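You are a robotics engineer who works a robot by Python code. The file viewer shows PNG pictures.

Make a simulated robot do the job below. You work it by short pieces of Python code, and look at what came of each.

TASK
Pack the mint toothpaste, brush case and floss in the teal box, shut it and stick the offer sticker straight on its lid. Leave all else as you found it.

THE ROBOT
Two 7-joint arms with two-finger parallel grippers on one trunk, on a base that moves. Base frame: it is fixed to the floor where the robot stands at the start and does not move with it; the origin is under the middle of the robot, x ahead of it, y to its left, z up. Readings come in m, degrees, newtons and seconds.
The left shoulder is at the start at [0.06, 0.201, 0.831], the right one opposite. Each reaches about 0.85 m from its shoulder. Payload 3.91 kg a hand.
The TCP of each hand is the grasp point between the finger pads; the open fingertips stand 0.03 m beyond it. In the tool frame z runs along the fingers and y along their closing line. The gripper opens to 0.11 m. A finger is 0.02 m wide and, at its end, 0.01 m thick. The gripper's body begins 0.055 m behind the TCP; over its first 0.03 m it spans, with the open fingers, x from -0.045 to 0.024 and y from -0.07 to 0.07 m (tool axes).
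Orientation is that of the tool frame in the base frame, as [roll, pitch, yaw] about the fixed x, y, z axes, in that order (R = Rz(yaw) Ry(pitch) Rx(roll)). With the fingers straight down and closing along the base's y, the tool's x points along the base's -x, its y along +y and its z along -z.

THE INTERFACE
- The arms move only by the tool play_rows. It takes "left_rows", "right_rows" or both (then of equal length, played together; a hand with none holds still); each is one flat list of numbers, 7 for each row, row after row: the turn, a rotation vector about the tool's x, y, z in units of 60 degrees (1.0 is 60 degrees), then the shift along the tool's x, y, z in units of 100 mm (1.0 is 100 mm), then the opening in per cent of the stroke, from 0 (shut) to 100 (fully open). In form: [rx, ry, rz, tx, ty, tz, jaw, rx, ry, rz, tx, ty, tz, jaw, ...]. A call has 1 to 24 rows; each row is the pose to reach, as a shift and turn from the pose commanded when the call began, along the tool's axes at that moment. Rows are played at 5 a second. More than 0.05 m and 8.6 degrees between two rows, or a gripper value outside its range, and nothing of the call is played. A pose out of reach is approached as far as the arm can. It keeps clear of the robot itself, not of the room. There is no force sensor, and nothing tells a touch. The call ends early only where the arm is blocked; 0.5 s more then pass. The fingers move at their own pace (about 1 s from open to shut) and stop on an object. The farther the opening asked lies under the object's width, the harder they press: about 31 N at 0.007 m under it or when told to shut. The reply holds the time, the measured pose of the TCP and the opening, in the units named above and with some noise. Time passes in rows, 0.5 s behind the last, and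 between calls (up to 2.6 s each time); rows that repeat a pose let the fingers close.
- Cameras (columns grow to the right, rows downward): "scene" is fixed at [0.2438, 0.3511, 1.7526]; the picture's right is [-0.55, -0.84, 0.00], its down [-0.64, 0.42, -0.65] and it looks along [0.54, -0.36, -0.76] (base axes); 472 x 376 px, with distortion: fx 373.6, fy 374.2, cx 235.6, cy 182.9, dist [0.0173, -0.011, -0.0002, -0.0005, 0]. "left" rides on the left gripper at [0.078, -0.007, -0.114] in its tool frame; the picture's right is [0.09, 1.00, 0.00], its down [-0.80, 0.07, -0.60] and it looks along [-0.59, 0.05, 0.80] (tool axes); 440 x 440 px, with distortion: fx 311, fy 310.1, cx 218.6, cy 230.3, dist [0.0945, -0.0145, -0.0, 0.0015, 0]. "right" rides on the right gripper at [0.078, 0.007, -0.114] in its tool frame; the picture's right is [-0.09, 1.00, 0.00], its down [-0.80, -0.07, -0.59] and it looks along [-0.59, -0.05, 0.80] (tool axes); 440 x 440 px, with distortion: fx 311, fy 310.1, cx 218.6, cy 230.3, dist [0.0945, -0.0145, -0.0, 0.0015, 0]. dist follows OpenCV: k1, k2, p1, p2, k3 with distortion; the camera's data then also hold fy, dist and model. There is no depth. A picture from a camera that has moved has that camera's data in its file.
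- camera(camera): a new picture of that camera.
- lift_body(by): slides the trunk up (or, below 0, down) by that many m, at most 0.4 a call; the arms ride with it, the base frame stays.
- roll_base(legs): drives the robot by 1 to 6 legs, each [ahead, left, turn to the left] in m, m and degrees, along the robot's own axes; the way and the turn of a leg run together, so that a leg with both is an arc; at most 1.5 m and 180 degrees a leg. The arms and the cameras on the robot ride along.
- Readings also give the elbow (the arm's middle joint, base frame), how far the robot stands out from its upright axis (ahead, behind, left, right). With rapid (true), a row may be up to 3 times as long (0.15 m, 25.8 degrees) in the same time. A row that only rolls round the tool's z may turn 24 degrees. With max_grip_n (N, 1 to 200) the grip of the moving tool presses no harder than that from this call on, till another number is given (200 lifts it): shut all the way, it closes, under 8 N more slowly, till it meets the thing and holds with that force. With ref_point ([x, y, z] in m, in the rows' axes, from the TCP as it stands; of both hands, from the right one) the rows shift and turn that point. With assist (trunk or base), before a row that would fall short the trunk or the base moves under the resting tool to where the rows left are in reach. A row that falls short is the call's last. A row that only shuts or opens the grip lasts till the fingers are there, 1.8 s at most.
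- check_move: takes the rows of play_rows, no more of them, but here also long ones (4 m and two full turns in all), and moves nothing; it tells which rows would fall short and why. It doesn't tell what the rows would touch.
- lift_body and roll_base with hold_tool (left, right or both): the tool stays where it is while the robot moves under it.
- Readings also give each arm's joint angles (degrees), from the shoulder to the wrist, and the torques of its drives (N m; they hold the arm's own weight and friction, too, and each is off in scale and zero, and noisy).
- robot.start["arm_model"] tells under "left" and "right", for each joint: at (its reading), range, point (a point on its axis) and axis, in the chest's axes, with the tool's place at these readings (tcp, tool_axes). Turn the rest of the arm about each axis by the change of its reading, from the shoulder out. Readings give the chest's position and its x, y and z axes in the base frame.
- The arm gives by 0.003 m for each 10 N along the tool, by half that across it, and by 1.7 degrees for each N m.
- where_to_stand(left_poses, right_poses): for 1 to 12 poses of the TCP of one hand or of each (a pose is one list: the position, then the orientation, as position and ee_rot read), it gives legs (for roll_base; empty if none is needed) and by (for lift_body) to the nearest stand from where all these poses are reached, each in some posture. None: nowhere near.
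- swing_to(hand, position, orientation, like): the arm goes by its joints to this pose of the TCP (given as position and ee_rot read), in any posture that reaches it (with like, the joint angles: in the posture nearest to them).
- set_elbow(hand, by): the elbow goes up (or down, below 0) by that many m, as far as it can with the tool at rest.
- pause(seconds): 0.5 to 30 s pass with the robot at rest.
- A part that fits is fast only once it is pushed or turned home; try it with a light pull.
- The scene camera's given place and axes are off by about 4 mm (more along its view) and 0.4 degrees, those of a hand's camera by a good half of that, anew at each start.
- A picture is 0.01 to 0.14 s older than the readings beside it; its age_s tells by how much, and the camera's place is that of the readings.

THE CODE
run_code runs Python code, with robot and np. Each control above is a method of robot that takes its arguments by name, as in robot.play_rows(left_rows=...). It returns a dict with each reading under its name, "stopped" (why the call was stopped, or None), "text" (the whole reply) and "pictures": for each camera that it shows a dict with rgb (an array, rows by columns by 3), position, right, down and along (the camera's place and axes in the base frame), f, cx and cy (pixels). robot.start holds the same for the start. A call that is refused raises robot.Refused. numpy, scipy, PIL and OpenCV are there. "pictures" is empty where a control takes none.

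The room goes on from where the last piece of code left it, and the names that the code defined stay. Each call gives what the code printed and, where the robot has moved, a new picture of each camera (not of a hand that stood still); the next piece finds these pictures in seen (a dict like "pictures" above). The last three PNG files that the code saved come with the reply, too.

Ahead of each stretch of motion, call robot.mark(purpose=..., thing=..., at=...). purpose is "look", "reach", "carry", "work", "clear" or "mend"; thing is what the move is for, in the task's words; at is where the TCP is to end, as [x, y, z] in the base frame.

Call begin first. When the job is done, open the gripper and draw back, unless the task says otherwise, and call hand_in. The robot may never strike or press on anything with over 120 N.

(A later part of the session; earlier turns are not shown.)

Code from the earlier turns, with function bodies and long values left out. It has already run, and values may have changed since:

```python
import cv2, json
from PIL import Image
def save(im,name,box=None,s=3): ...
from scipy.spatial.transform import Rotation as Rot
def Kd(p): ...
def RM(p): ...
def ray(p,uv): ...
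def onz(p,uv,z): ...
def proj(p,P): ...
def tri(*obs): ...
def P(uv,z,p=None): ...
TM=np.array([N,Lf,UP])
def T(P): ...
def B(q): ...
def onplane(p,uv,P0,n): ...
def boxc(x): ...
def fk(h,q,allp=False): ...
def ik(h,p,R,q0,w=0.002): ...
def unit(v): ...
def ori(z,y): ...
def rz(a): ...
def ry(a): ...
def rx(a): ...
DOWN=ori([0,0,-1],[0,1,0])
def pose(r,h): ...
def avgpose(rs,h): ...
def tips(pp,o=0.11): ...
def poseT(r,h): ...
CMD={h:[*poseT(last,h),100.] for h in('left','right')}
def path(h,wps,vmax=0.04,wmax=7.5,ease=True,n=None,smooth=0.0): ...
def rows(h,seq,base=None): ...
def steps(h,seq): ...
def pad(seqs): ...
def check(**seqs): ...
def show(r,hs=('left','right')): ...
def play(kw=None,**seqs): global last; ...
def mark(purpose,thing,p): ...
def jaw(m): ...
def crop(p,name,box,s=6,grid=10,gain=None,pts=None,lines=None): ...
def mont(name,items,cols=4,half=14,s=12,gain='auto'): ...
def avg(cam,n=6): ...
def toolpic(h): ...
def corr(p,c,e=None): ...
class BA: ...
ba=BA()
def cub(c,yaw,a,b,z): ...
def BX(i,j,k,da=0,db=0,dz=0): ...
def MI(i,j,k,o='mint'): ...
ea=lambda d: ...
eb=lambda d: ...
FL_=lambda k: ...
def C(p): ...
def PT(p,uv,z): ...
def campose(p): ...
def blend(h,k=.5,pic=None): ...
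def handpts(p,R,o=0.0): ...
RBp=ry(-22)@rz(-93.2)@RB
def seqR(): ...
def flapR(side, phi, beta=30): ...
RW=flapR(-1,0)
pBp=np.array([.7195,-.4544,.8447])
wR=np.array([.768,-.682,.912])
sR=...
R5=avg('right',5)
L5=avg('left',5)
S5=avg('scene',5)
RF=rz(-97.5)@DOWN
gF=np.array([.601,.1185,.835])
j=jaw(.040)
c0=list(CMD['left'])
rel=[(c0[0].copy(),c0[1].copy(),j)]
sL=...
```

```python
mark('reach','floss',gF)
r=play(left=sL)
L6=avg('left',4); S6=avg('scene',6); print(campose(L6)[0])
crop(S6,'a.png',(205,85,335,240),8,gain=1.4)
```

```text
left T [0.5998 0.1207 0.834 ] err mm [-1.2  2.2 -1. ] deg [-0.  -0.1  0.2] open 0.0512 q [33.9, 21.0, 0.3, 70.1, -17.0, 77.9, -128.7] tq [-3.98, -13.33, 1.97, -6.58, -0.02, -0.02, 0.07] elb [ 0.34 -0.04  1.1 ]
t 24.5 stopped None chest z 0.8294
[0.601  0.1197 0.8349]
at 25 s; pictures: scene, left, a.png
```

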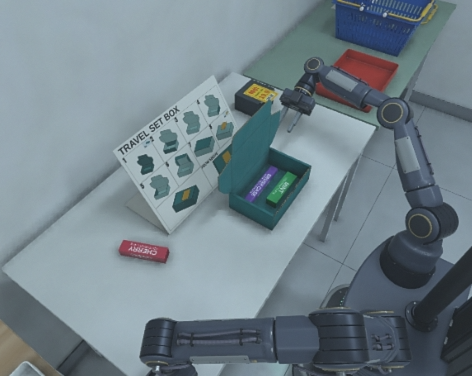

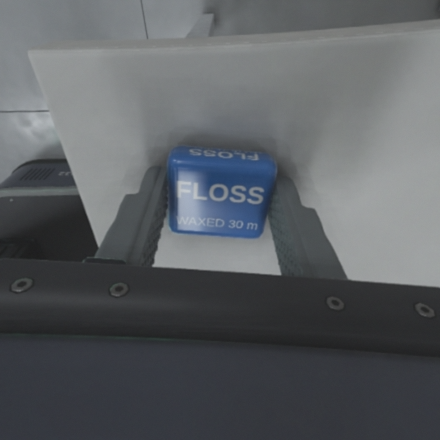

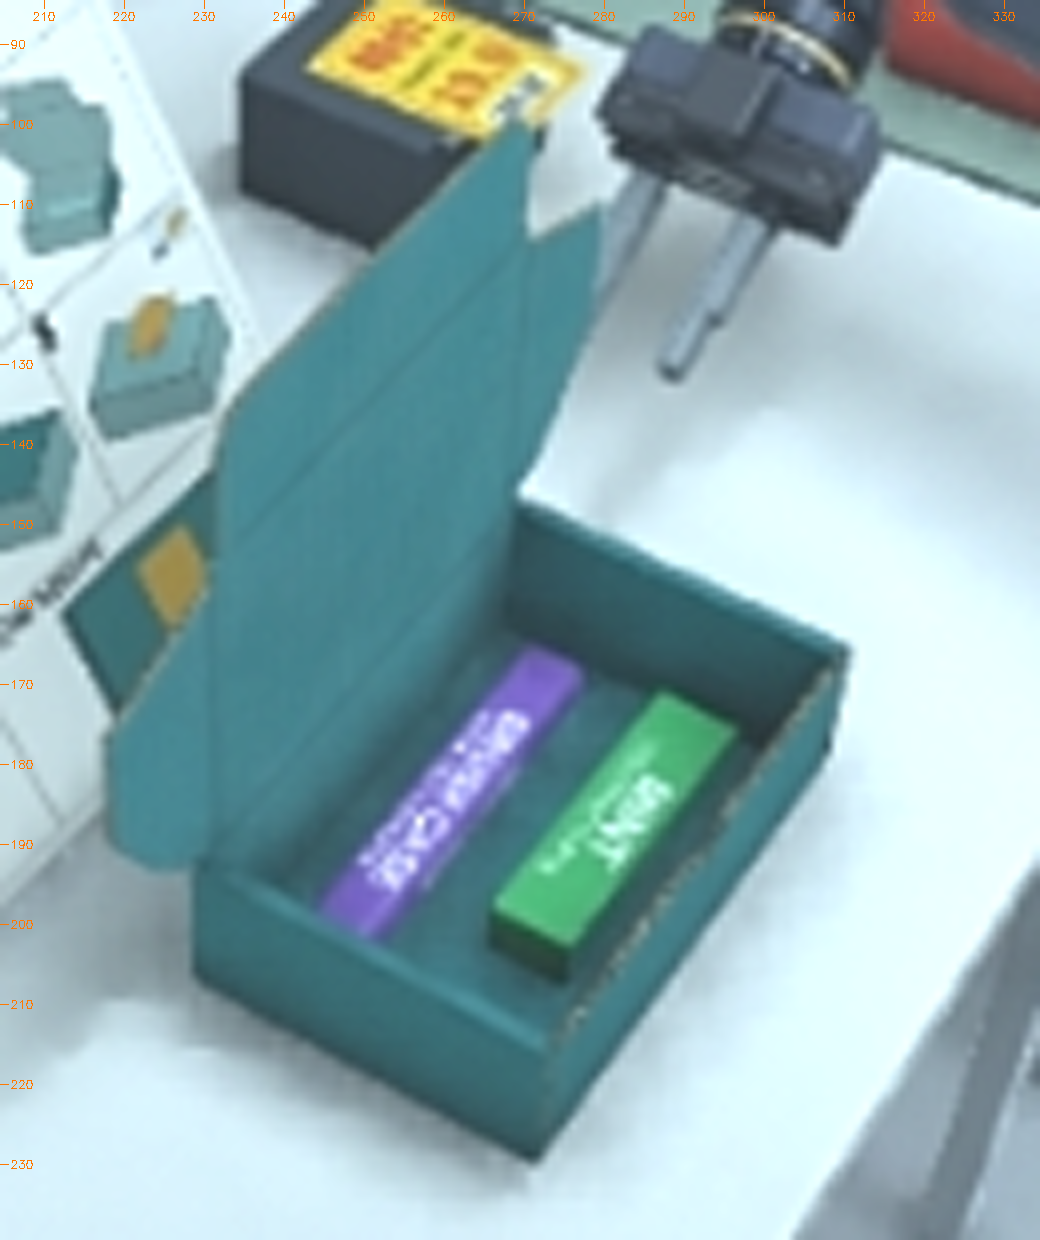

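```python
print('mint',[PT(S6,uv,.8295) for uv in[(287.5,170.7),(296.8,175.5),(266,197.2),(276,202)]])
print('brush',[PT(S6,uv,.825) for uv in[(271.3,164.8),(277.8,168.3),(244.5,198.3),(250,201)]])
print('mint L5',[PT(L5,uv,.8295) for uv in[(2,163),(122,148)]],[PT(L5,uv,.804) for uv in[(3,115),(109,108)]])
print('floss',[PT(L6,uv,.82) for uv in[(222,164),(216,236)]],PT(L6,(222,147),.803))
print('boxcorner R5',PT(R5,(212,49),.801),PT(R5,(217.5,156),.872),PT(R5,(439,16),.801))
crop(R5,'a.png',(190,130,290,275),8,gain=1.6)
crop(R5,'b.png',(10,50,200,285),5,gain=1.6)
```

```text
mint [array([ 0.6833, -0.5561,  0.8295]), array([ 0.6479, -0.5545,  0.8295]), array([ 0.6854, -0.4213,  0.8295]), array([ 0.6501, -0.4224,  0.8295])]
brush [array([ 0.7431, -0.553 ,  0.825 ]), array([ 0.717 , -0.5514,  0.825 ]), array([ 0.7405, -0.3833,  0.825 ]), array([ 0.7206, -0.3839,  0.825 ])]
mint L5 [array([ 0.648 , -0.421 ,  0.8295]), array([ 0.6844, -0.421 ,  0.8295])] [array([ 0.6485, -0.4201,  0.804 ]), array([ 0.6841, -0.4207,  0.804 ])]
floss [array([0.6031, 0.14  , 0.82  ]), array([0.5986, 0.0997, 0.82  ])] [0.6032 0.1411 0.803 ]
boxcorner R5 [ 0.773  -0.5768  0.801 ] [ 0.7754 -0.5654  0.872 ] [ 0.6267 -0.5781  0.801 ]
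at 25 s; pictures: a.png, b.png
```

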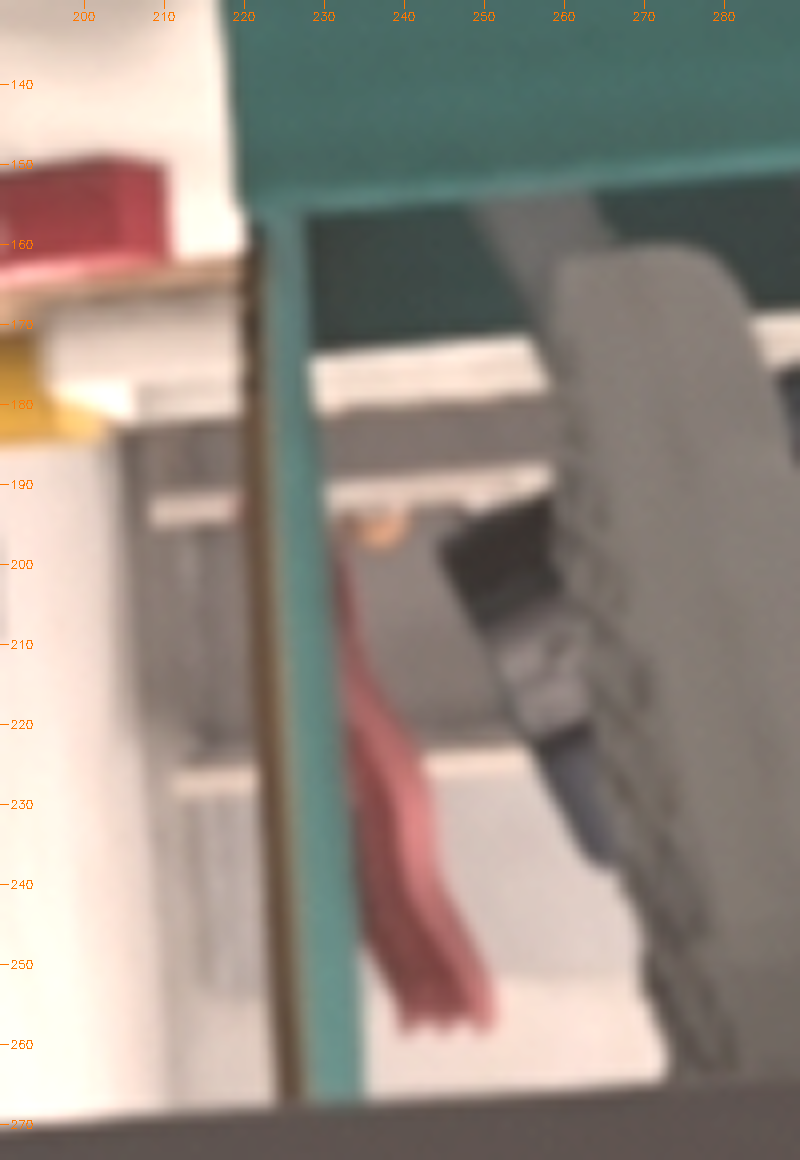

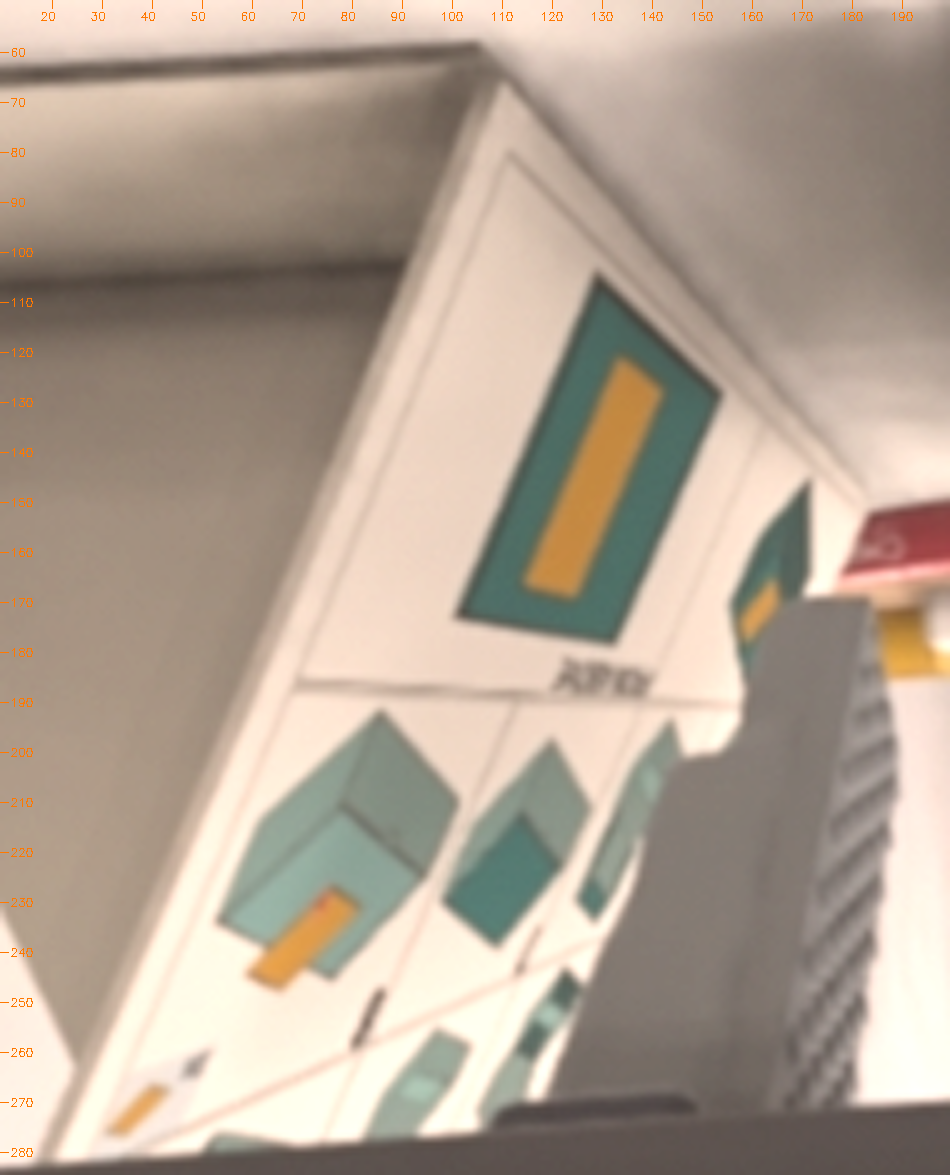

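```python
K_,D_=Kd(R5); und=lambda a:cv2.undistortPoints(np.array(a,float)[:,None],K_,D_)[:,0]
Hh=cv2.getPerspectiveTransform(und([(129,104),(154.3,128.5),(132.5,178.5),(100.5,173)]).astype('f4'),np.array([[0,-.1185],[0,.1185],[.1555,.1185],[.1555,-.1185]],'f4'))
print('sticker on card (depth from front, left of centre)',cv2.perspectiveTransform(und([(133.3,120.7),(142.3,127.5),(124.7,169.5),(114.3,166.3)])[:,None],Hh)[:,0])
blend('left',.5,L6)
RFp=rz(-90.2)@DOWN; pF=np.array([.671,-.395,.8385])
sL=path('left',[([.603,.10,.885],RF,0,.035),([.635,-.10,.925],rz(-95)@DOWN,0,.045),([.668,-.345,.93],rz(-91)@DOWN,0,.045),([.671,-.394,.90],RFp,0,.03),(pF+[0,0,.03],RFp,0,.025),(pF,RFp,0,.015)],smooth=1)
check(left=sL); print(np.array([s[0] for s in sL]))
```

```text
sticker on card (depth from front, left of centre) [[ 0.0212 -0.059 ]
 [ 0.0199  0.0179]
 [ 0.1351  0.0207]
 [ 0.1338 -0.058 ]]
{'left': array([0.05 , 0.693])} 19 rows
every row is in reach
[[ 0.6011  0.1152  0.8552]
 [ 0.6029  0.1012  0.8839]
 [ 0.6065  0.0763  0.8975]
 [ 0.6129  0.037   0.9084]
 [ 0.6208 -0.0103  0.9168]
 [ 0.6288 -0.0596  0.9224]
 [ 0.6357 -0.1047  0.9252]
 [ 0.6423 -0.149   0.9267]
 [ 0.6492 -0.1955  0.9279]
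 [ 0.6558 -0.2417  0.9289]
 [ 0.6617 -0.2852  0.9295]
 [ 0.6661 -0.3236  0.9299]
 [ 0.6687 -0.3556  0.9286]
 [ 0.6705 -0.3852  0.9134]
 [ 0.671  -0.3944  0.8929]
 [ 0.671  -0.395   0.8685]
 [ 0.671  -0.395   0.8517]
 [ 0.671  -0.395   0.8419]
 [ 0.671  -0.395   0.8385]]
at 25 s; pictures: scene
```

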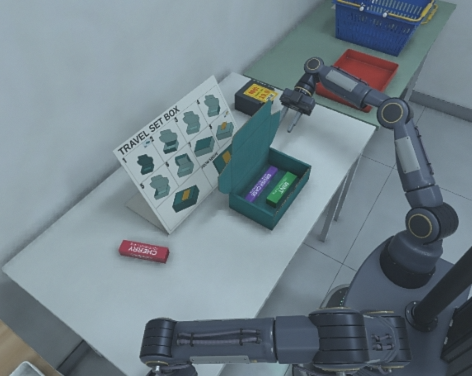

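```python
sL=path('left',[([.603,.10,.885],RF,0,.035),([.635,-.10,.925],rz(-95)@DOWN,0,.045),([.668,-.345,.933],rz(-91)@DOWN,0,.045),([.671,-.394,.903],RFp,0,.03),(pF+[0,0,.03],RFp,0,.025),(pF,RFp,0,.015)],smooth=1,n=20)
mark('carry','floss into the teal box',pF)
r=play(left=sL)
L7=avg('left',4); print(campose(L7)[0])
```

```text
left T [ 0.6708 -0.397   0.8443] err mm [-0.2 -2.   5.8] deg [-0.4 -0.2  0.2] open 0.0518 q [-19.3, 39.6, 17.5, 74.1, -27.8, 80.3, -48.0] tq [-4.17, -5.81, 1.54, -2.26, 0.2, -0.49, 0.07] elb [ 0.44 -0.19  1.1 ]
t 29.0 stopped None chest z 0.8299
[ 0.6715 -0.3985  0.8466]
at 29 s; pictures: scene, left
```

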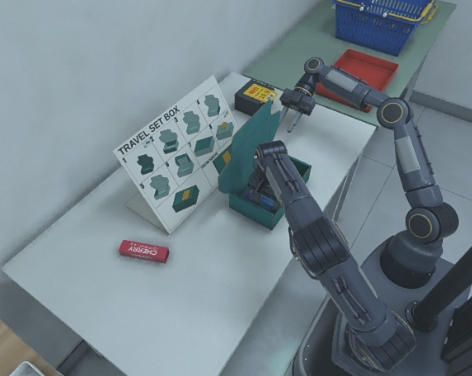

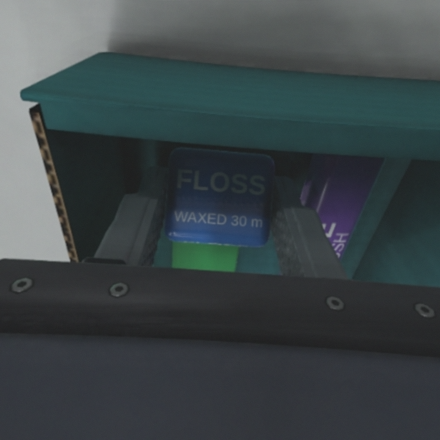

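```python
L7=avg('left',8); S7=avg('scene',6)
a=crop(L6,None,(130,120,330,280),4,gain=1.3); b=crop(L7,None,(130,120,330,280),4,gain=2.6)
Image.fromarray(np.hstack([a,b])).save('a.png')
crop(L7,'b.png',(0,30,440,285),3,grid=20,gain=2.4)
crop(S7,'c.png',(215,140,320,240),10,gain=1.8)
print([PT(L7,uv,.8295) for uv in[(172,245),(238,248)]])
```

```text
[array([ 0.6486, -0.4289,  0.8295]), array([ 0.6846, -0.428 ,  0.8295])]
at 29 s; pictures: a.png, b.png, c.png
```

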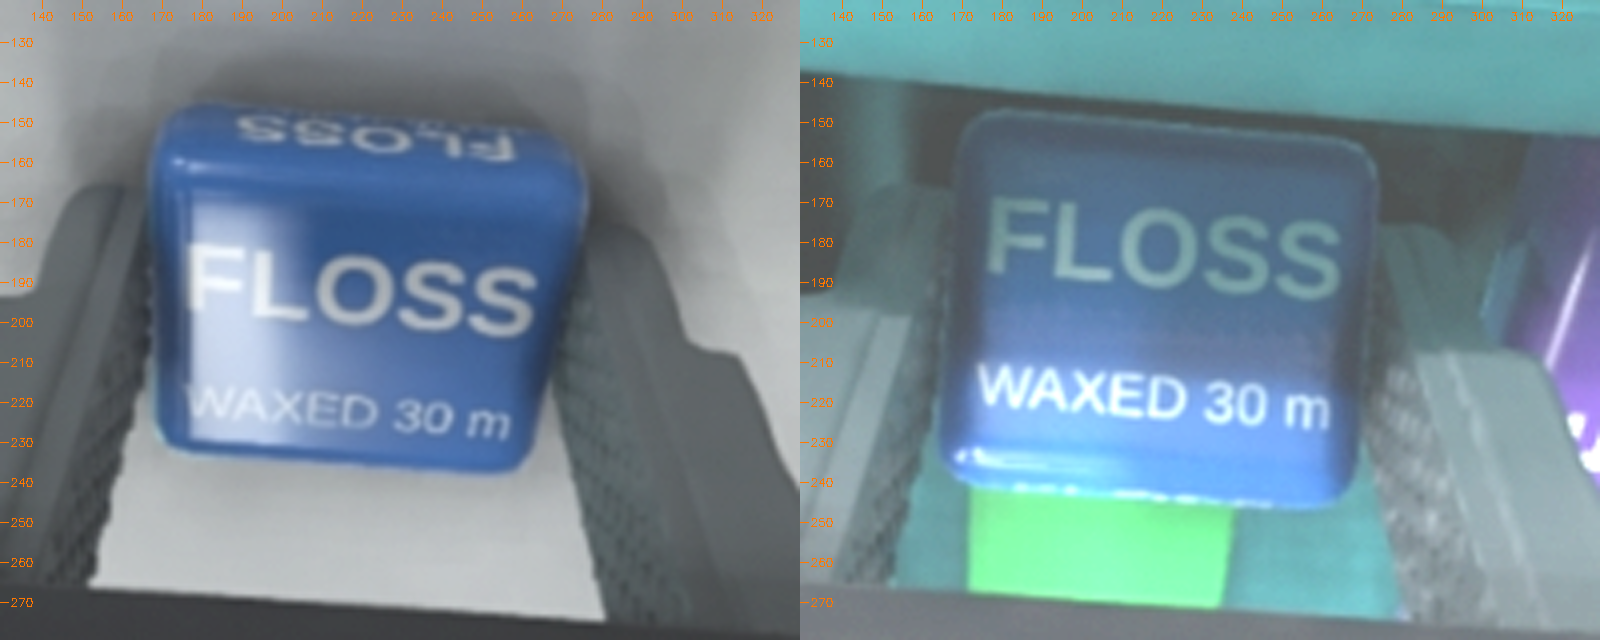

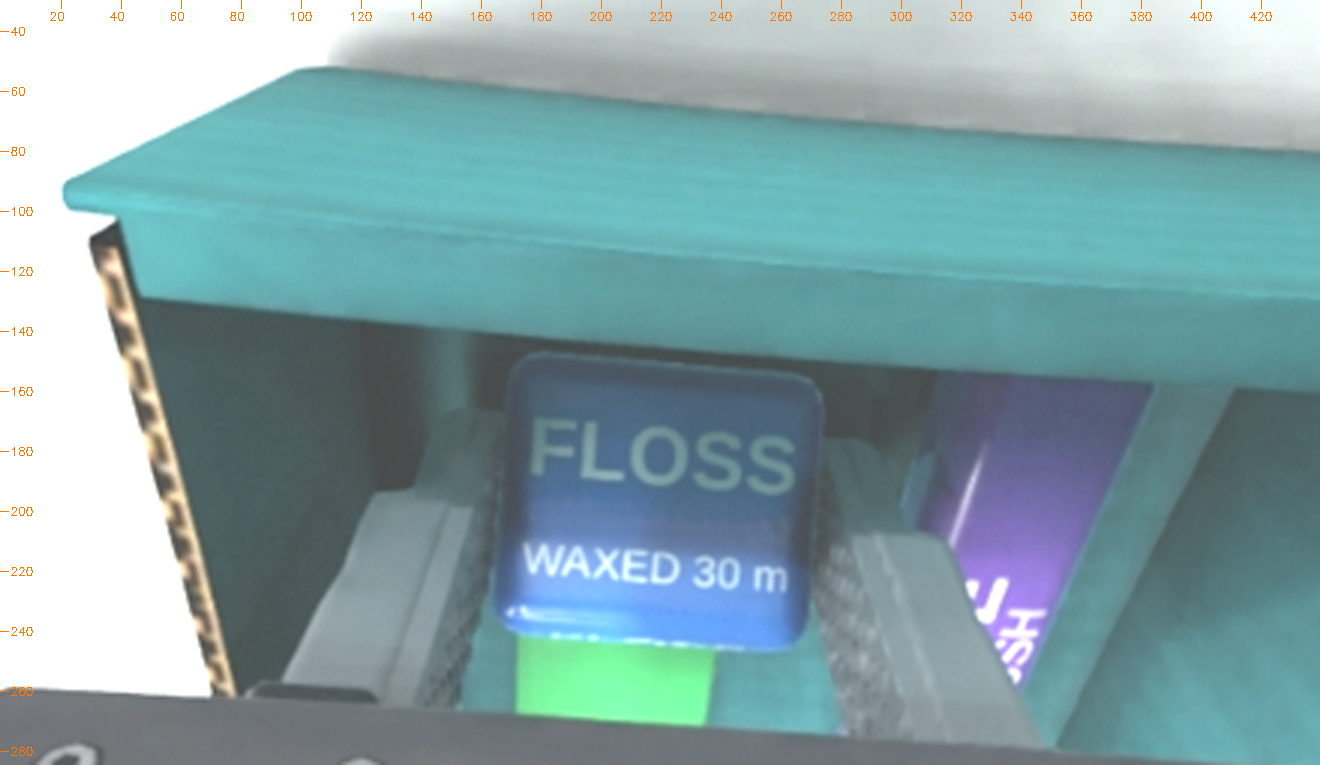

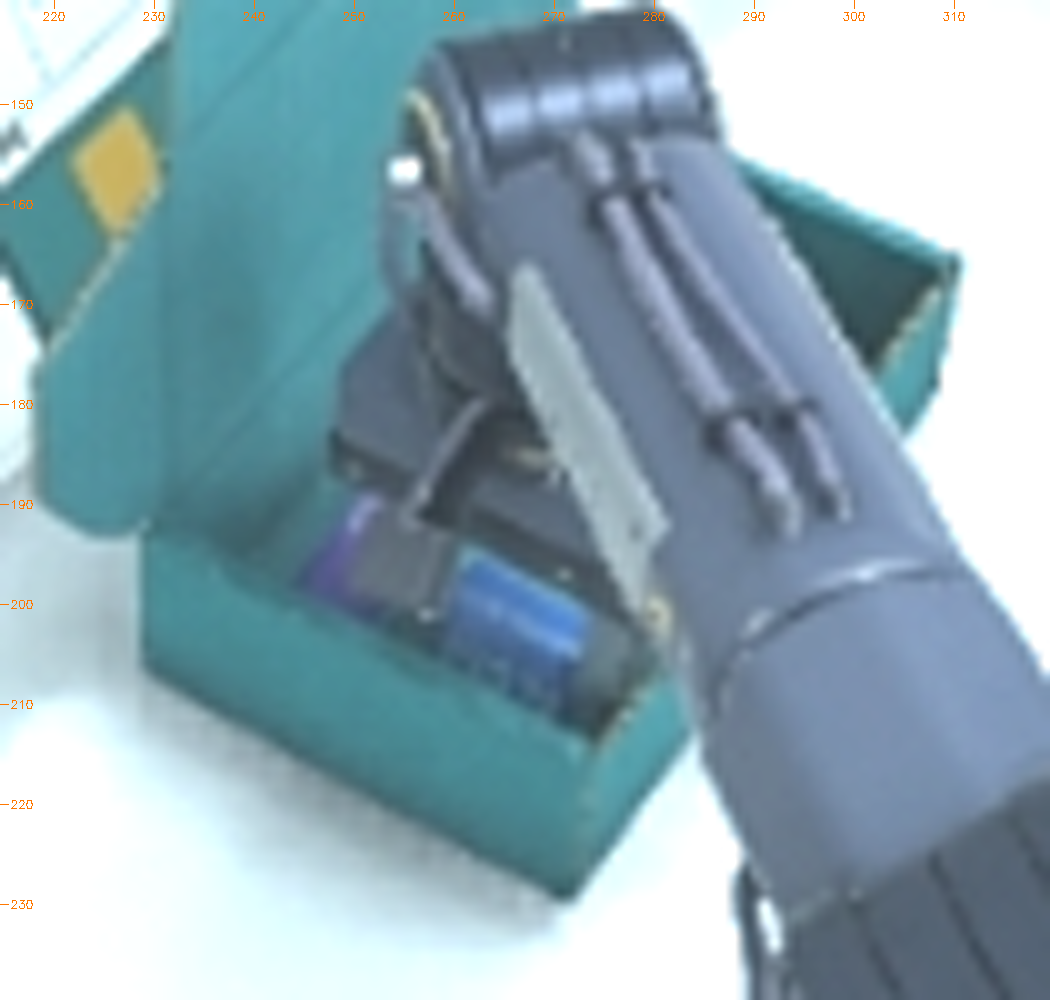

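```python
p1=np.array([.671,-.3855,.8475])
sL=[(np.array([.671,-.394,.847]),RFp,0),(np.array([.671,-.389,.849]),RFp,0),(p1,RFp,0)]
mark('mend','floss',p1)
r=play(left=sL)
L8=avg('left',6); print(campose(L8)[0])
crop(L8,'b.png',(0,30,440,285),3,grid=20,gain=2.0)
```

```text
left T [ 0.6696 -0.3872  0.8463] err mm [-1.4 -1.7 -1.2] deg [-0.1  0.  -0. ] open 0.0515 q [-18.6, 38.5, 17.3, 75.0, -27.7, 80.7, -48.9] tq [-4.43, -13.03, 2.93, -7.1, -0.05, -0.1, -0.01] elb [ 0.44 -0.18  1.1 ]
t 30.1 stopped None chest z 0.8315
[ 0.6705 -0.3894  0.8485]
at 30 s; pictures: scene, left, b.png
```

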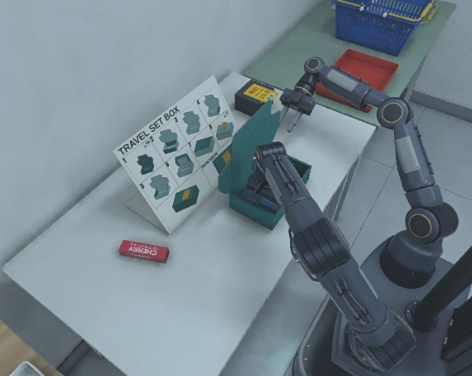

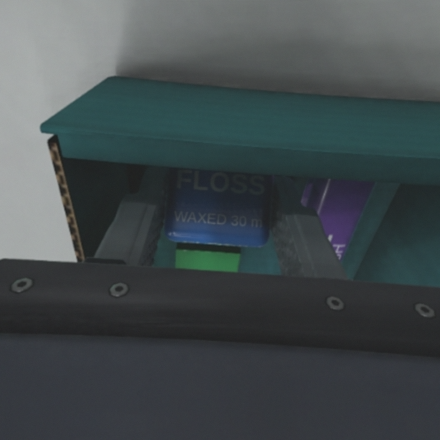

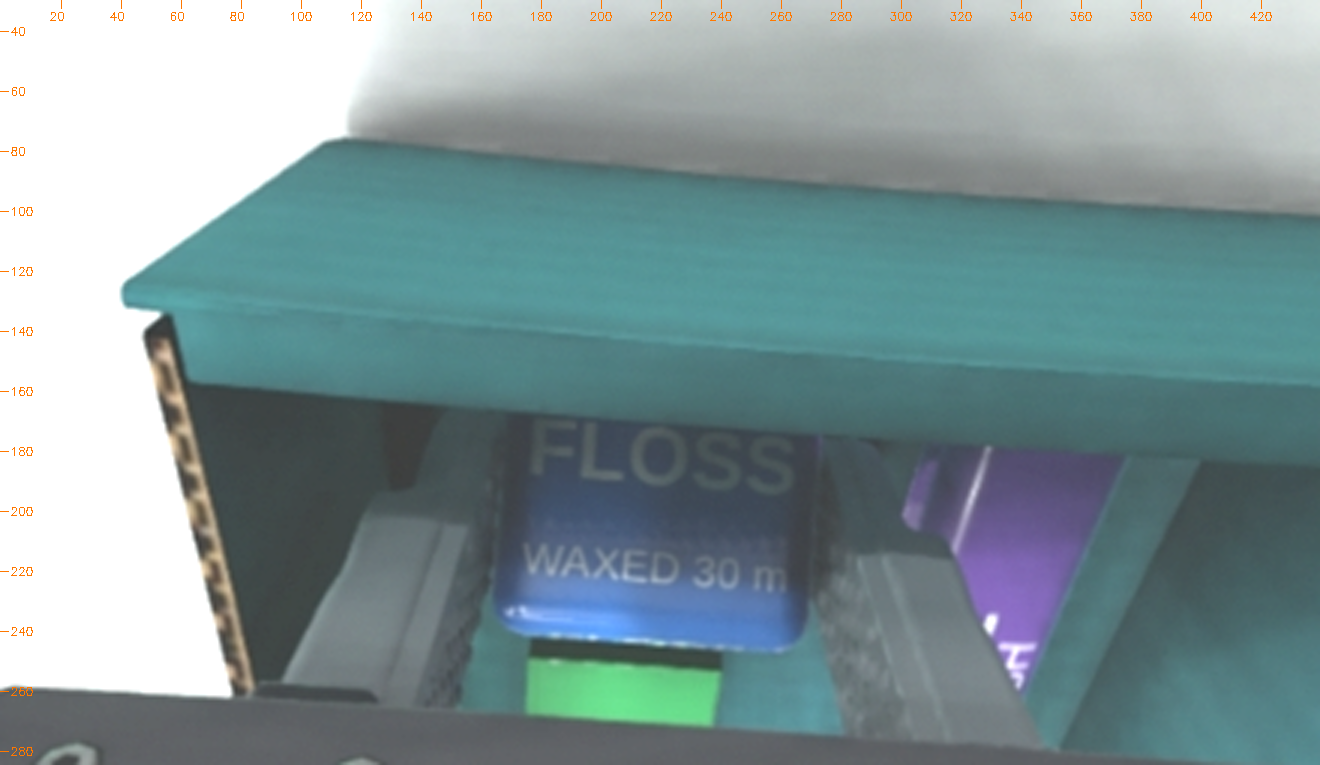

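```python
print([PT(L8,uv,.8295) for uv in[(175.5,248.5),(240,252.5)]])
mark('clear','floss',p1+[0,0,.1])
r=play(left=[(p1,RFp,jaw(.059))])
r=robot.lift_body(by=0.10); last=r
for h in CMD: CMD[h][0]=CMD[h][0]+[0,0,.1]
show(r)
L9=avg('left',6); R9=avg('right',6); S9=avg('scene',6); print(campose(L9)[0],campose(R9)[0])
crop(L9,'a.png',(0,0,440,285),3,grid=20,gain=1.5); crop(R9,'b.png',(100,20,400,285),4,grid=20,gain=1.5)
```

```text
[array([ 0.6491, -0.4235,  0.8295]), array([ 0.6852, -0.4232,  0.8295])]
left T [ 0.6698 -0.3873  0.846 ] err mm [-1.2 -1.8 -1.5] deg [0.  0.1 0.1] open 0.0591 q [-18.7, 38.7, 17.3, 74.8, -27.8, 80.9, -48.8] tq [-4.76, -13.3, 3.31, -6.74, 0.02, -0.06, 0.06] elb [ 0.44 -0.18  1.1 ]
t 31.3 stopped None chest z 0.8316
left T [ 0.6688 -0.388   0.9449] err mm [-2.2 -2.5 -2.6] deg [0.  0.1 0.1] open 0.0591 q [-18.3, 38.7, 17.9, 74.9, -28.1, 80.9, -48.6] tq [-5.37, -13.98, 3.58, -6.96, 0.1, 0.12, -0.02] elb [ 0.44 -0.18  1.2 ]
right T [ 0.7689 -0.6833  1.0104] err mm [ 0.9 -1.3 -1.6] deg [ 0.2  0.1 -0.4] open 0.0349 q [26.1, 48.3, 25.9, 38.3, 21.0, 101.2, -94.0] tq [-4.52, -18.86, 1.41, -2.93, 0.97, 0.12, 0.08] elb [ 0.46 -0.8   1.1 ]
t 33.1 stopped None chest z 0.9303
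[ 0.6705 -0.3898  0.9478] [ 0.77   -0.6843  1.0117]
at 33 s; pictures: scene, right, left, a.png, b.png
```

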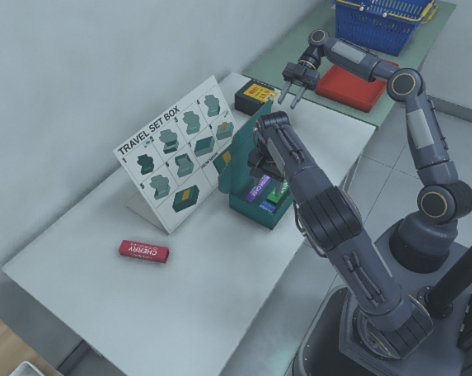

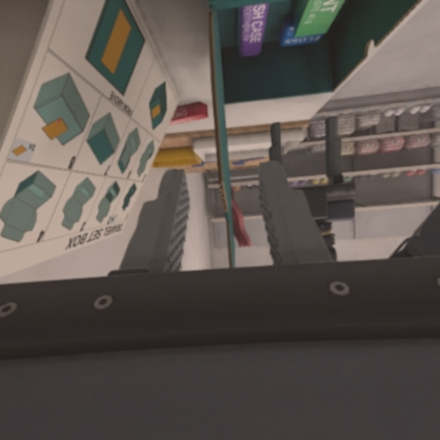

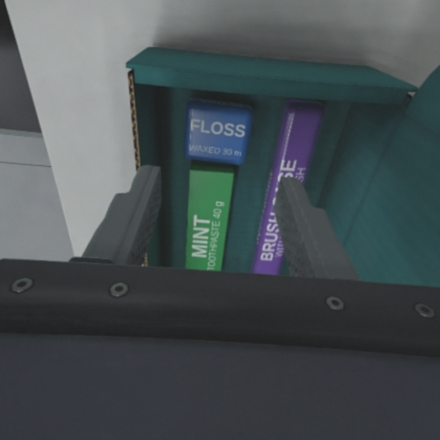

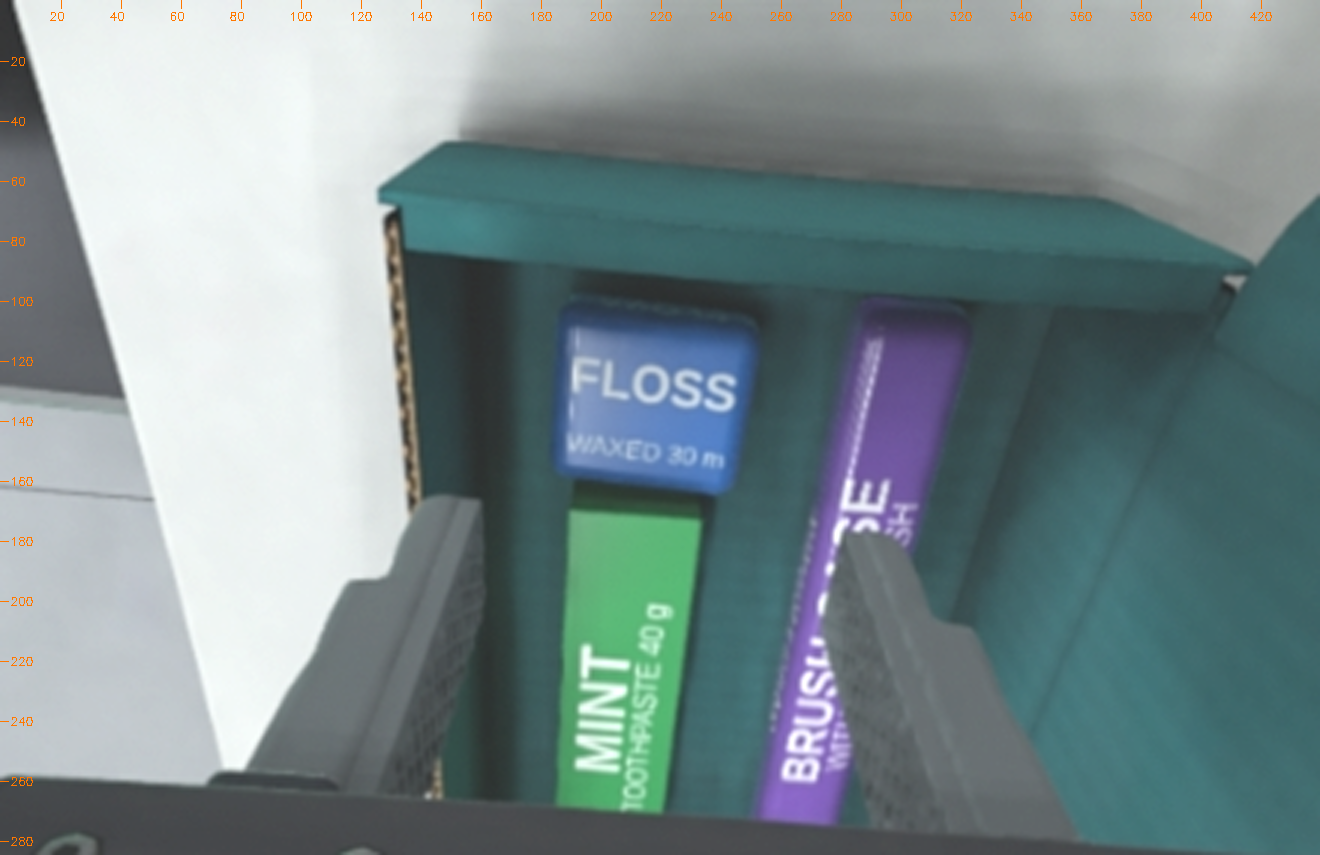

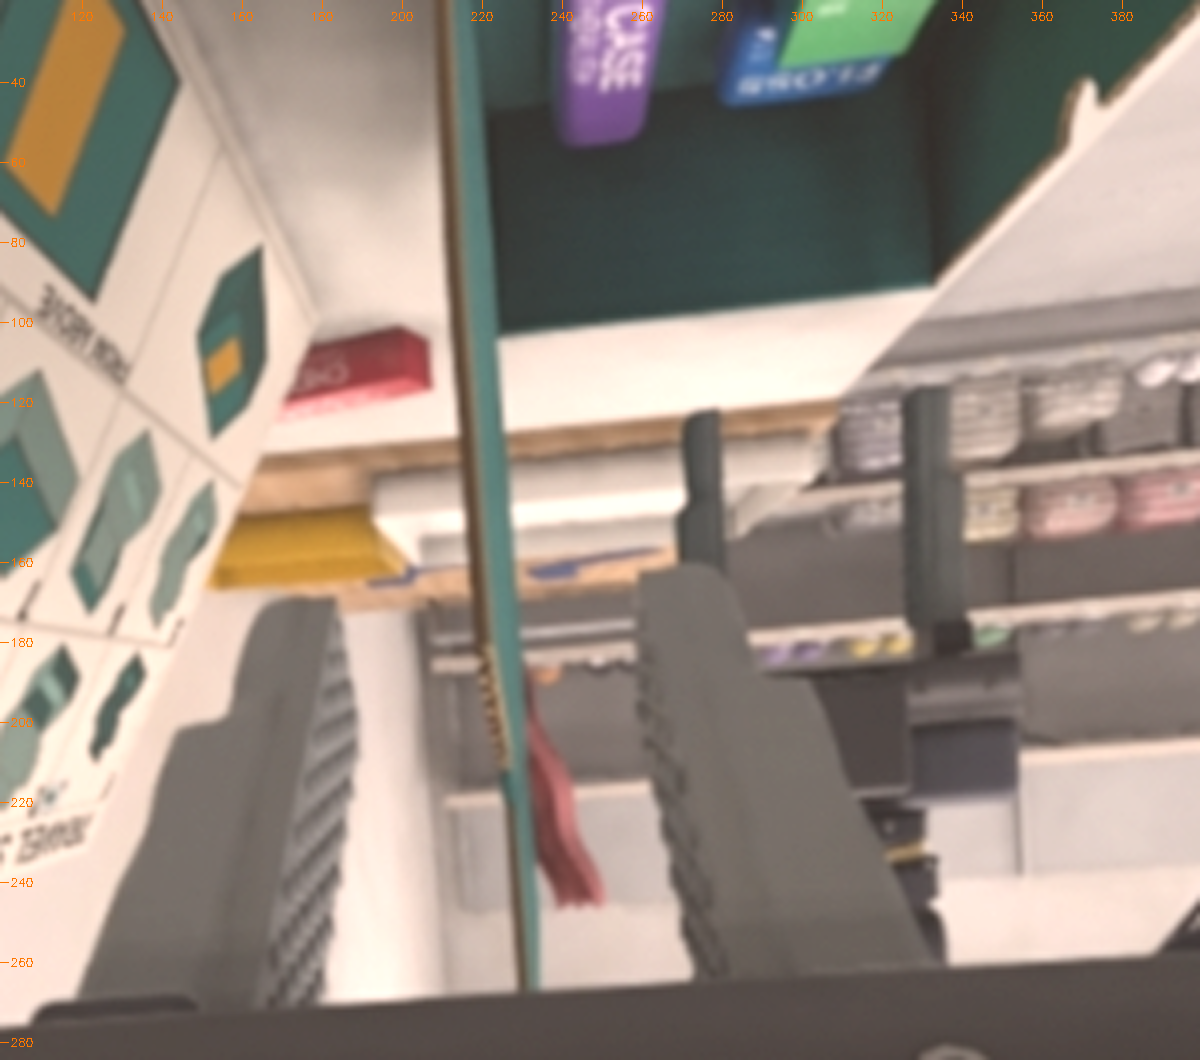

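```python
for nm,p_ in dict(L7=L7,L8=L8,L9=L9,R5=R5,R9=R9).items(): ba.pic(nm,p_)
ba.add('wall',[.01,.003])   # side wall thickness, front wall set-back
def WI(i,j): return lambda d:cub(d['box'],d['box'][2],i*d['box'][4],j*(d['box'][3]/2-d['wall'][0]),d['zt'][0]+d['box'][5])
ba.pt('L9',(126,66.5),BX(0,1,1),1.5); ba.pt('L9',(417,90),BX(1,1,1),1.5); ba.pt('L9',(148,46.5),BX(0,1,0),2); ba.pt('L9',(368,66),BX(1,1,0),2)
ba.pt('L7',(21,98),BX(0,1,1),2); ba.pt('L8',(40.5,131),BX(0,1,1),2)
for nm,uv in[('L7',(250,61.5)),('L7',(430,79)),('L8',(250,88.5)),('L8',(430,100)),('L9',(260,58.5))]: ba.ln(nm,uv,BX(0,1,0),BX(1,1,0),1.5)
for nm,uv in[('L7',(47,128)),('L7',(400,157.5)),('L8',(63,157)),('L8',(400,183)),('L9',(135,82.5)),('L9',(350,102)),('R9',(224.5,104)),('R9',(333,91))]: ba.ln(nm,uv,WI(0,1),WI(1,1),1.2)
ba.ln('R1',(215,268.5),WI(0,-1),WI(1,-1),1); ba.ln('R1',(204,186),WI(0,-1),WI(1,-1),1); ba.ln('R2',(410,210),WI(0,-1),WI(1,-1),1.5)
ba.pt('R5',(212,49),BX(1,-1,0),1.5); ba.ln('R5',(439,16),BX(0,-1,0),BX(1,-1,0),1.5); ba.pt('R5',(219.5,156.5),BX(1,-1,1),1.5)
d=ba.solve(); ZT=d['zt'][0]
def cam_(nm): return ba.cam(d,nm)
def PL(p,uv,ax,val):
    P0=np.zeros(3); P0[ax]=val; return T(onplane(p,uv,B(P0),TM[ax]))
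print('front wall top',[PL(cam_('L9'),uv,2,.872) for uv in[(128,72),(133.5,72),(136,168),(140,168),(147,262)]],[PL(cam_('L7'),uv,2,.872) for uv in[(30,110),(39,110),(71,260),(79,260)]])
print('flap edge R9',[PL(cam_('R9'),uv,1,-.63) for uv in[(210,60),(213.5,60),(219,181),(222.5,181)]],[PL(cam_('R9'),uv,1,-.57) for uv in[(224.5,212),(227,212),(229,266),(232,266)]])
print('flap edge R5',[PL(cam_('R5'),uv,1,-.63) for uv in[(223.5,260),(227.5,260)]])
print('L9 lid',[PL(cam_('L9'),uv,0,.7705) for uv in[(404,114),(439,133),(417,88),(439,65),(343,243)]])
for uv in [(231,157.5),(218,176.5),(218,188),(222,192.5),(229,193),(231.3,192),(231.5,153.5),(232,136),(270.7,114.5),(280,110),(279,124),(275,135),(269.5,146),(270.5,98.5)]: print(uv,PL(cam_('S0'),uv,0,.7715))
print('floss',[PL(cam_('L9'),uv,2,.821) for uv in[(219,105),(214,161.5),(186,130),(251,135)]],'brush',PL(cam_('L9'),(305,101),2,.815))
```

```text
scene [-0.0002 -0.0017  0.004   0.0047  0.0016  0.0008] +- [0.0025 0.0027 0.0028 0.0024 0.0022 0.0023]
left [ 0.0007 -0.0001 -0.0014 -0.0002  0.0049  0.    ] +- [0.0005 0.0006 0.0009 0.0024 0.0026 0.002 ]
right [-0.0017  0.0016  0.0049  0.001   0.0026  0.0011] +- [0.0004 0.0006 0.0009 0.0025 0.0024 0.0021]
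fing [0.0096 0.001  0.0295] +- [0.0002 0.0002 0.0009]
zt [0.8025] +- [0.001]
box [ 0.6169 -0.463  -0.0001  0.2369  0.1565  0.0721] +- [0.0005 0.0005 0.0023 0.0009 0.0009 0.0007]
mint [ 0.6667 -0.6677 -0.1135  0.1336  0.0353  0.0258] +- [0.0008 0.0007 0.004  0.0009 0.0004 0.0009]
cherry [ 0.8792 -0.0742  0.4   ] +- [0.0012 0.0011 0.0127]
edge [0.5227 0.0039] +- [0.0015 0.0038]
floor [ 0.4184 -0.0532  0.0092  0.8007] +- [0.0023 0.0023 0.0025 0.0019]
wall [  0.0081 220.663 ] +- [0.0003 0.    ]
  res S0(308.3, 178.5) [-1.1  2.4]
  res ln L7(250, 61.5) [-2.8]
front wall top [array([ 0.617, -0.348,  0.872]), array([ 0.62  , -0.3477,  0.872 ]), array([ 0.6165, -0.4042,  0.872 ]), array([ 0.6191, -0.4039,  0.872 ]), array([ 0.6192, -0.4878,  0.872 ])] [array([ 0.6165, -0.349 ,  0.872 ]), array([ 0.6188, -0.3488,  0.872 ]), array([ 0.6161, -0.4038,  0.872 ]), array([ 0.619 , -0.4035,  0.872 ])]
flap edge R9 [array([ 0.7732, -0.63  ,  0.9277]), array([ 0.7712, -0.63  ,  0.9279]), array([ 0.7733, -0.63  ,  0.9942]), array([ 0.7712, -0.63  ,  0.9943])] [array([ 0.7737, -0.57  ,  1.0162]), array([ 0.7718, -0.57  ,  1.0164]), array([ 0.7735, -0.57  ,  1.0603]), array([ 0.771 , -0.57  ,  1.0605])]
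flap edge R5 [array([ 0.7738, -0.63  ,  0.9414]), array([ 0.7714, -0.63  ,  0.9416])]
L9 lid [array([ 0.7705, -0.3563,  0.8785]), array([ 0.7705, -0.3554,  0.9122]), array([ 0.7705, -0.343 ,  0.8794]), array([ 0.7705, -0.3313,  0.8883]), array([ 0.7705, -0.4529,  0.8737])]
(231, 157.5) [ 0.7715 -0.3581  1.0129]
(218, 176.5) [ 0.7715 -0.2959  0.9932]
(218, 188) [ 0.7715 -0.293   0.9474]
(222, 192.5) [ 0.7715 -0.3103  0.9094]
(229, 193) [ 0.7715 -0.3449  0.8711]
(231.3, 192) [ 0.7715 -0.3571  0.8633]
(231.5, 153.5) [ 0.7715 -0.3608  1.0262]
(232, 136) [ 0.7715 -0.3641  1.0877]
(270.7, 114.5) [ 0.7715 -0.5717  1.0163]
(280, 110) [ 0.7715 -0.6331  0.9923]
(279, 124) [ 0.7715 -0.6376  0.9311]
(275, 135) [ 0.7715 -0.6166  0.8984]
(269.5, 146) [ 0.7715 -0.5838  0.8739]
(270.5, 98.5) [ 0.7715 -0.5613  1.0821]
floss [array([ 0.6685, -0.3735,  0.821 ]), array([ 0.6682, -0.4177,  0.821 ]), array([ 0.6447, -0.3938,  0.821 ]), array([ 0.6953, -0.3934,  0.821 ])] brush [ 0.7321 -0.3675  0.815 ]
at 33 s; pictures: none, as the robot has not moved
```

```python
NL=.7724; LC=-.463; HC=.1075
def fpose(side,phi,w=.052,z=.973,off=0):
    a=np.radians(phi); u=np.array([-np.sin(a),side*np.cos(a),0]); v=np.array([np.cos(a),side*np.sin(a),0]) # v: outer normal
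    return np.array([NL,LC+side*HC,z])+u*w+v*off,flapR(side,phi)
for h,pc in(('left',L9),('right',R9)):
    CMD[h][0]=campose(pc)[0]*.7+poseT(last,h)[0]*.3; CMD[h][1]=Rot.from_matrix([campose(pc)[1],poseT(last,h)[1]]).mean().as_matrix()
j=jaw(.03); gL,RL=fpose(1,0); gR,RR=fpose(-1,0)
sL=path('left',[([.675,-.31,.98],rz(-90)@ry(-22)@DOWN,jaw(.045)),([.705,-.243,1.005],rz(-90)@ry(-45)@DOWN,j),([.765,-.243,1.006],RL,j),([NL,-.272,.99],RL,j,.025),(gL,RL,j,.02)],smooth=1)
sR=path('right',[(gR,RR,j)],n=6); sR=[tuple(CMD['right'])]*(len(sL)-len(sR))+sR
check(left=sL,right=sR)
for p_,R_,j_ in sL:
    F,H=handpts(p_,R_,j_*.0011); print(p_,F[:,2].min().round(3),F[:,1].min().round(3),F[:,0].max().round(3),H[:,0].max().round(3),H[:,1].min().round(3))
for h,side,pre in(('left',1,sL),('right',-1,sR)):
    print(h,robot.check_move(**{h+'_rows':rows(h,pre[::2]+[(*fpose(side,a),5) for a in range(0,141,10)])})['text'])
print(robot.check_move(left_rows=rows('left',sL[::2]+[(*fpose(1,a/2),5) for a in range(0,121,10)]),right_rows=rows('right',sR[::2]+[(*fpose(-1,a),5) for a in range(0,121,10)]))['text'])
print(robot.check_move(left_rows=rows('left',sL[::2]+[(*fpose(1,a),5) for a in range(0,121,10)]),right_rows=rows('right',sR[::2]+[(*fpose(-1,a),5) for a in range(0,121,10)]))['text'])
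```

```text
{'left': array([0.034, 7.173]), 'right': array([0.016, 0.103])} 13 rows
every row is in reach
[ 0.6702 -0.3739  0.9536] 0.923 -0.386 0.718 0.74 -0.415
[ 0.6715 -0.3472  0.9649] 0.934 -0.363 0.717 0.742 -0.381
[ 0.6736 -0.3221  0.9752] 0.944 -0.341 0.717 0.744 -0.348
[ 0.6769 -0.2977  0.9847] 0.953 -0.32 0.718 0.747 -0.315
[ 0.6842 -0.2702  0.9947] 0.964 -0.295 0.723 0.754 -0.278
[ 0.6952 -0.2487  1.0026] 0.973 -0.276 0.732 0.765 -0.248
[ 0.7108 -0.243   1.0052] 0.977 -0.272 0.746 0.781 -0.233
[ 0.7452 -0.243   1.0058] 0.98 -0.273 0.78 0.815 -0.225
[ 0.7666 -0.244   1.0054] 0.982 -0.275 0.802 0.837 -0.219
[ 0.7721 -0.267   0.9927] 0.969 -0.298 0.807 0.842 -0.242
[ 0.7724 -0.2858  0.9825] 0.959 -0.317 0.807 0.842 -0.261
[ 0.7724 -0.2982  0.9758] 0.952 -0.329 0.807 0.842 -0.273
[ 0.7724 -0.3035  0.973 ] 0.949 -0.334 0.807 0.842 -0.278
left every row is in reach
right right hand would fall short: row 21, 22 (row 21: the arm would meet the other arm; short by 0.004 m and 4.0 degrees; the last pose is in reach with the trunk moved by 0.2 m; with assist the robot looks for a place from which the rows are in reach)
every row is in reach
left hand would fall short: row 19, 20 (row 19: the arm would meet the other arm; short by 0.003 m and 3.0 degrees; another posture of the arm reaches the last pose; with assist the robot looks for a place from which the rows are in reach)
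right hand would fall short: row 20 (row 20: the arm would meet the other arm; short by 0.009 m and 9.0 degrees; another posture of the arm reaches the last pose; with assist the robot looks for a place from which the rows are in reach)
at 33 s; pictures: scene
```

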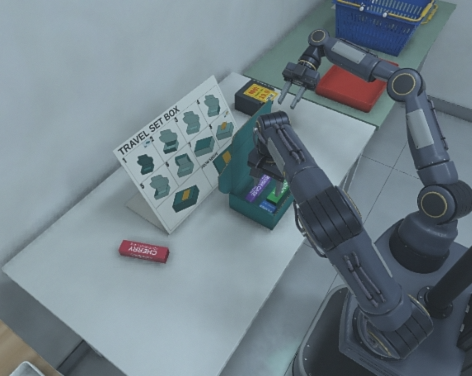

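```python
mark('reach','side flaps of the teal box lid',gL)
r=play(left=sL,right=sR)
L10=avg('left',5); R10=avg('right',5); print(campose(L10)[0],campose(R10)[0])
a=crop(L10,None,(130,60,320,285),4,gain=1.5); b=crop(R10,None,(130,60,320,285),4,gain=1.5)
Image.fromarray(np.hstack([a,b])).save('a.png')
```

```text
left T [ 0.7708 -0.2997  0.9726] err mm [-1.6  3.8 -0.4] deg [ 0.1 -0.2 -0. ] open 0.0302 q [19.3, 46.4, 32.0, 61.3, 18.0, 74.7, -91.2] tq [-5.86, -16.7, 4.97, -5.75, 0.93, -0.01, 0.02] elb [ 0.47 -0.05  1.12]
right T [ 0.7705 -0.6215  0.9724] err mm [-1.9  1.  -0.6] deg [-0.2  0.1  0.3] open 0.03 q [24.3, 46.8, 26.2, 52.0, 20.7, 88.7, -96.7] tq [-4.27, -17.55, 1.73, -2.99, 0.89, 0.13, 0.01] elb [ 0.46 -0.79  1.12]
t 37.3 stopped None chest z 0.9297
[ 0.7727 -0.3017  0.9758] [ 0.7695 -0.6219  0.9726]
at 37 s; pictures: scene, right, left, a.png
```

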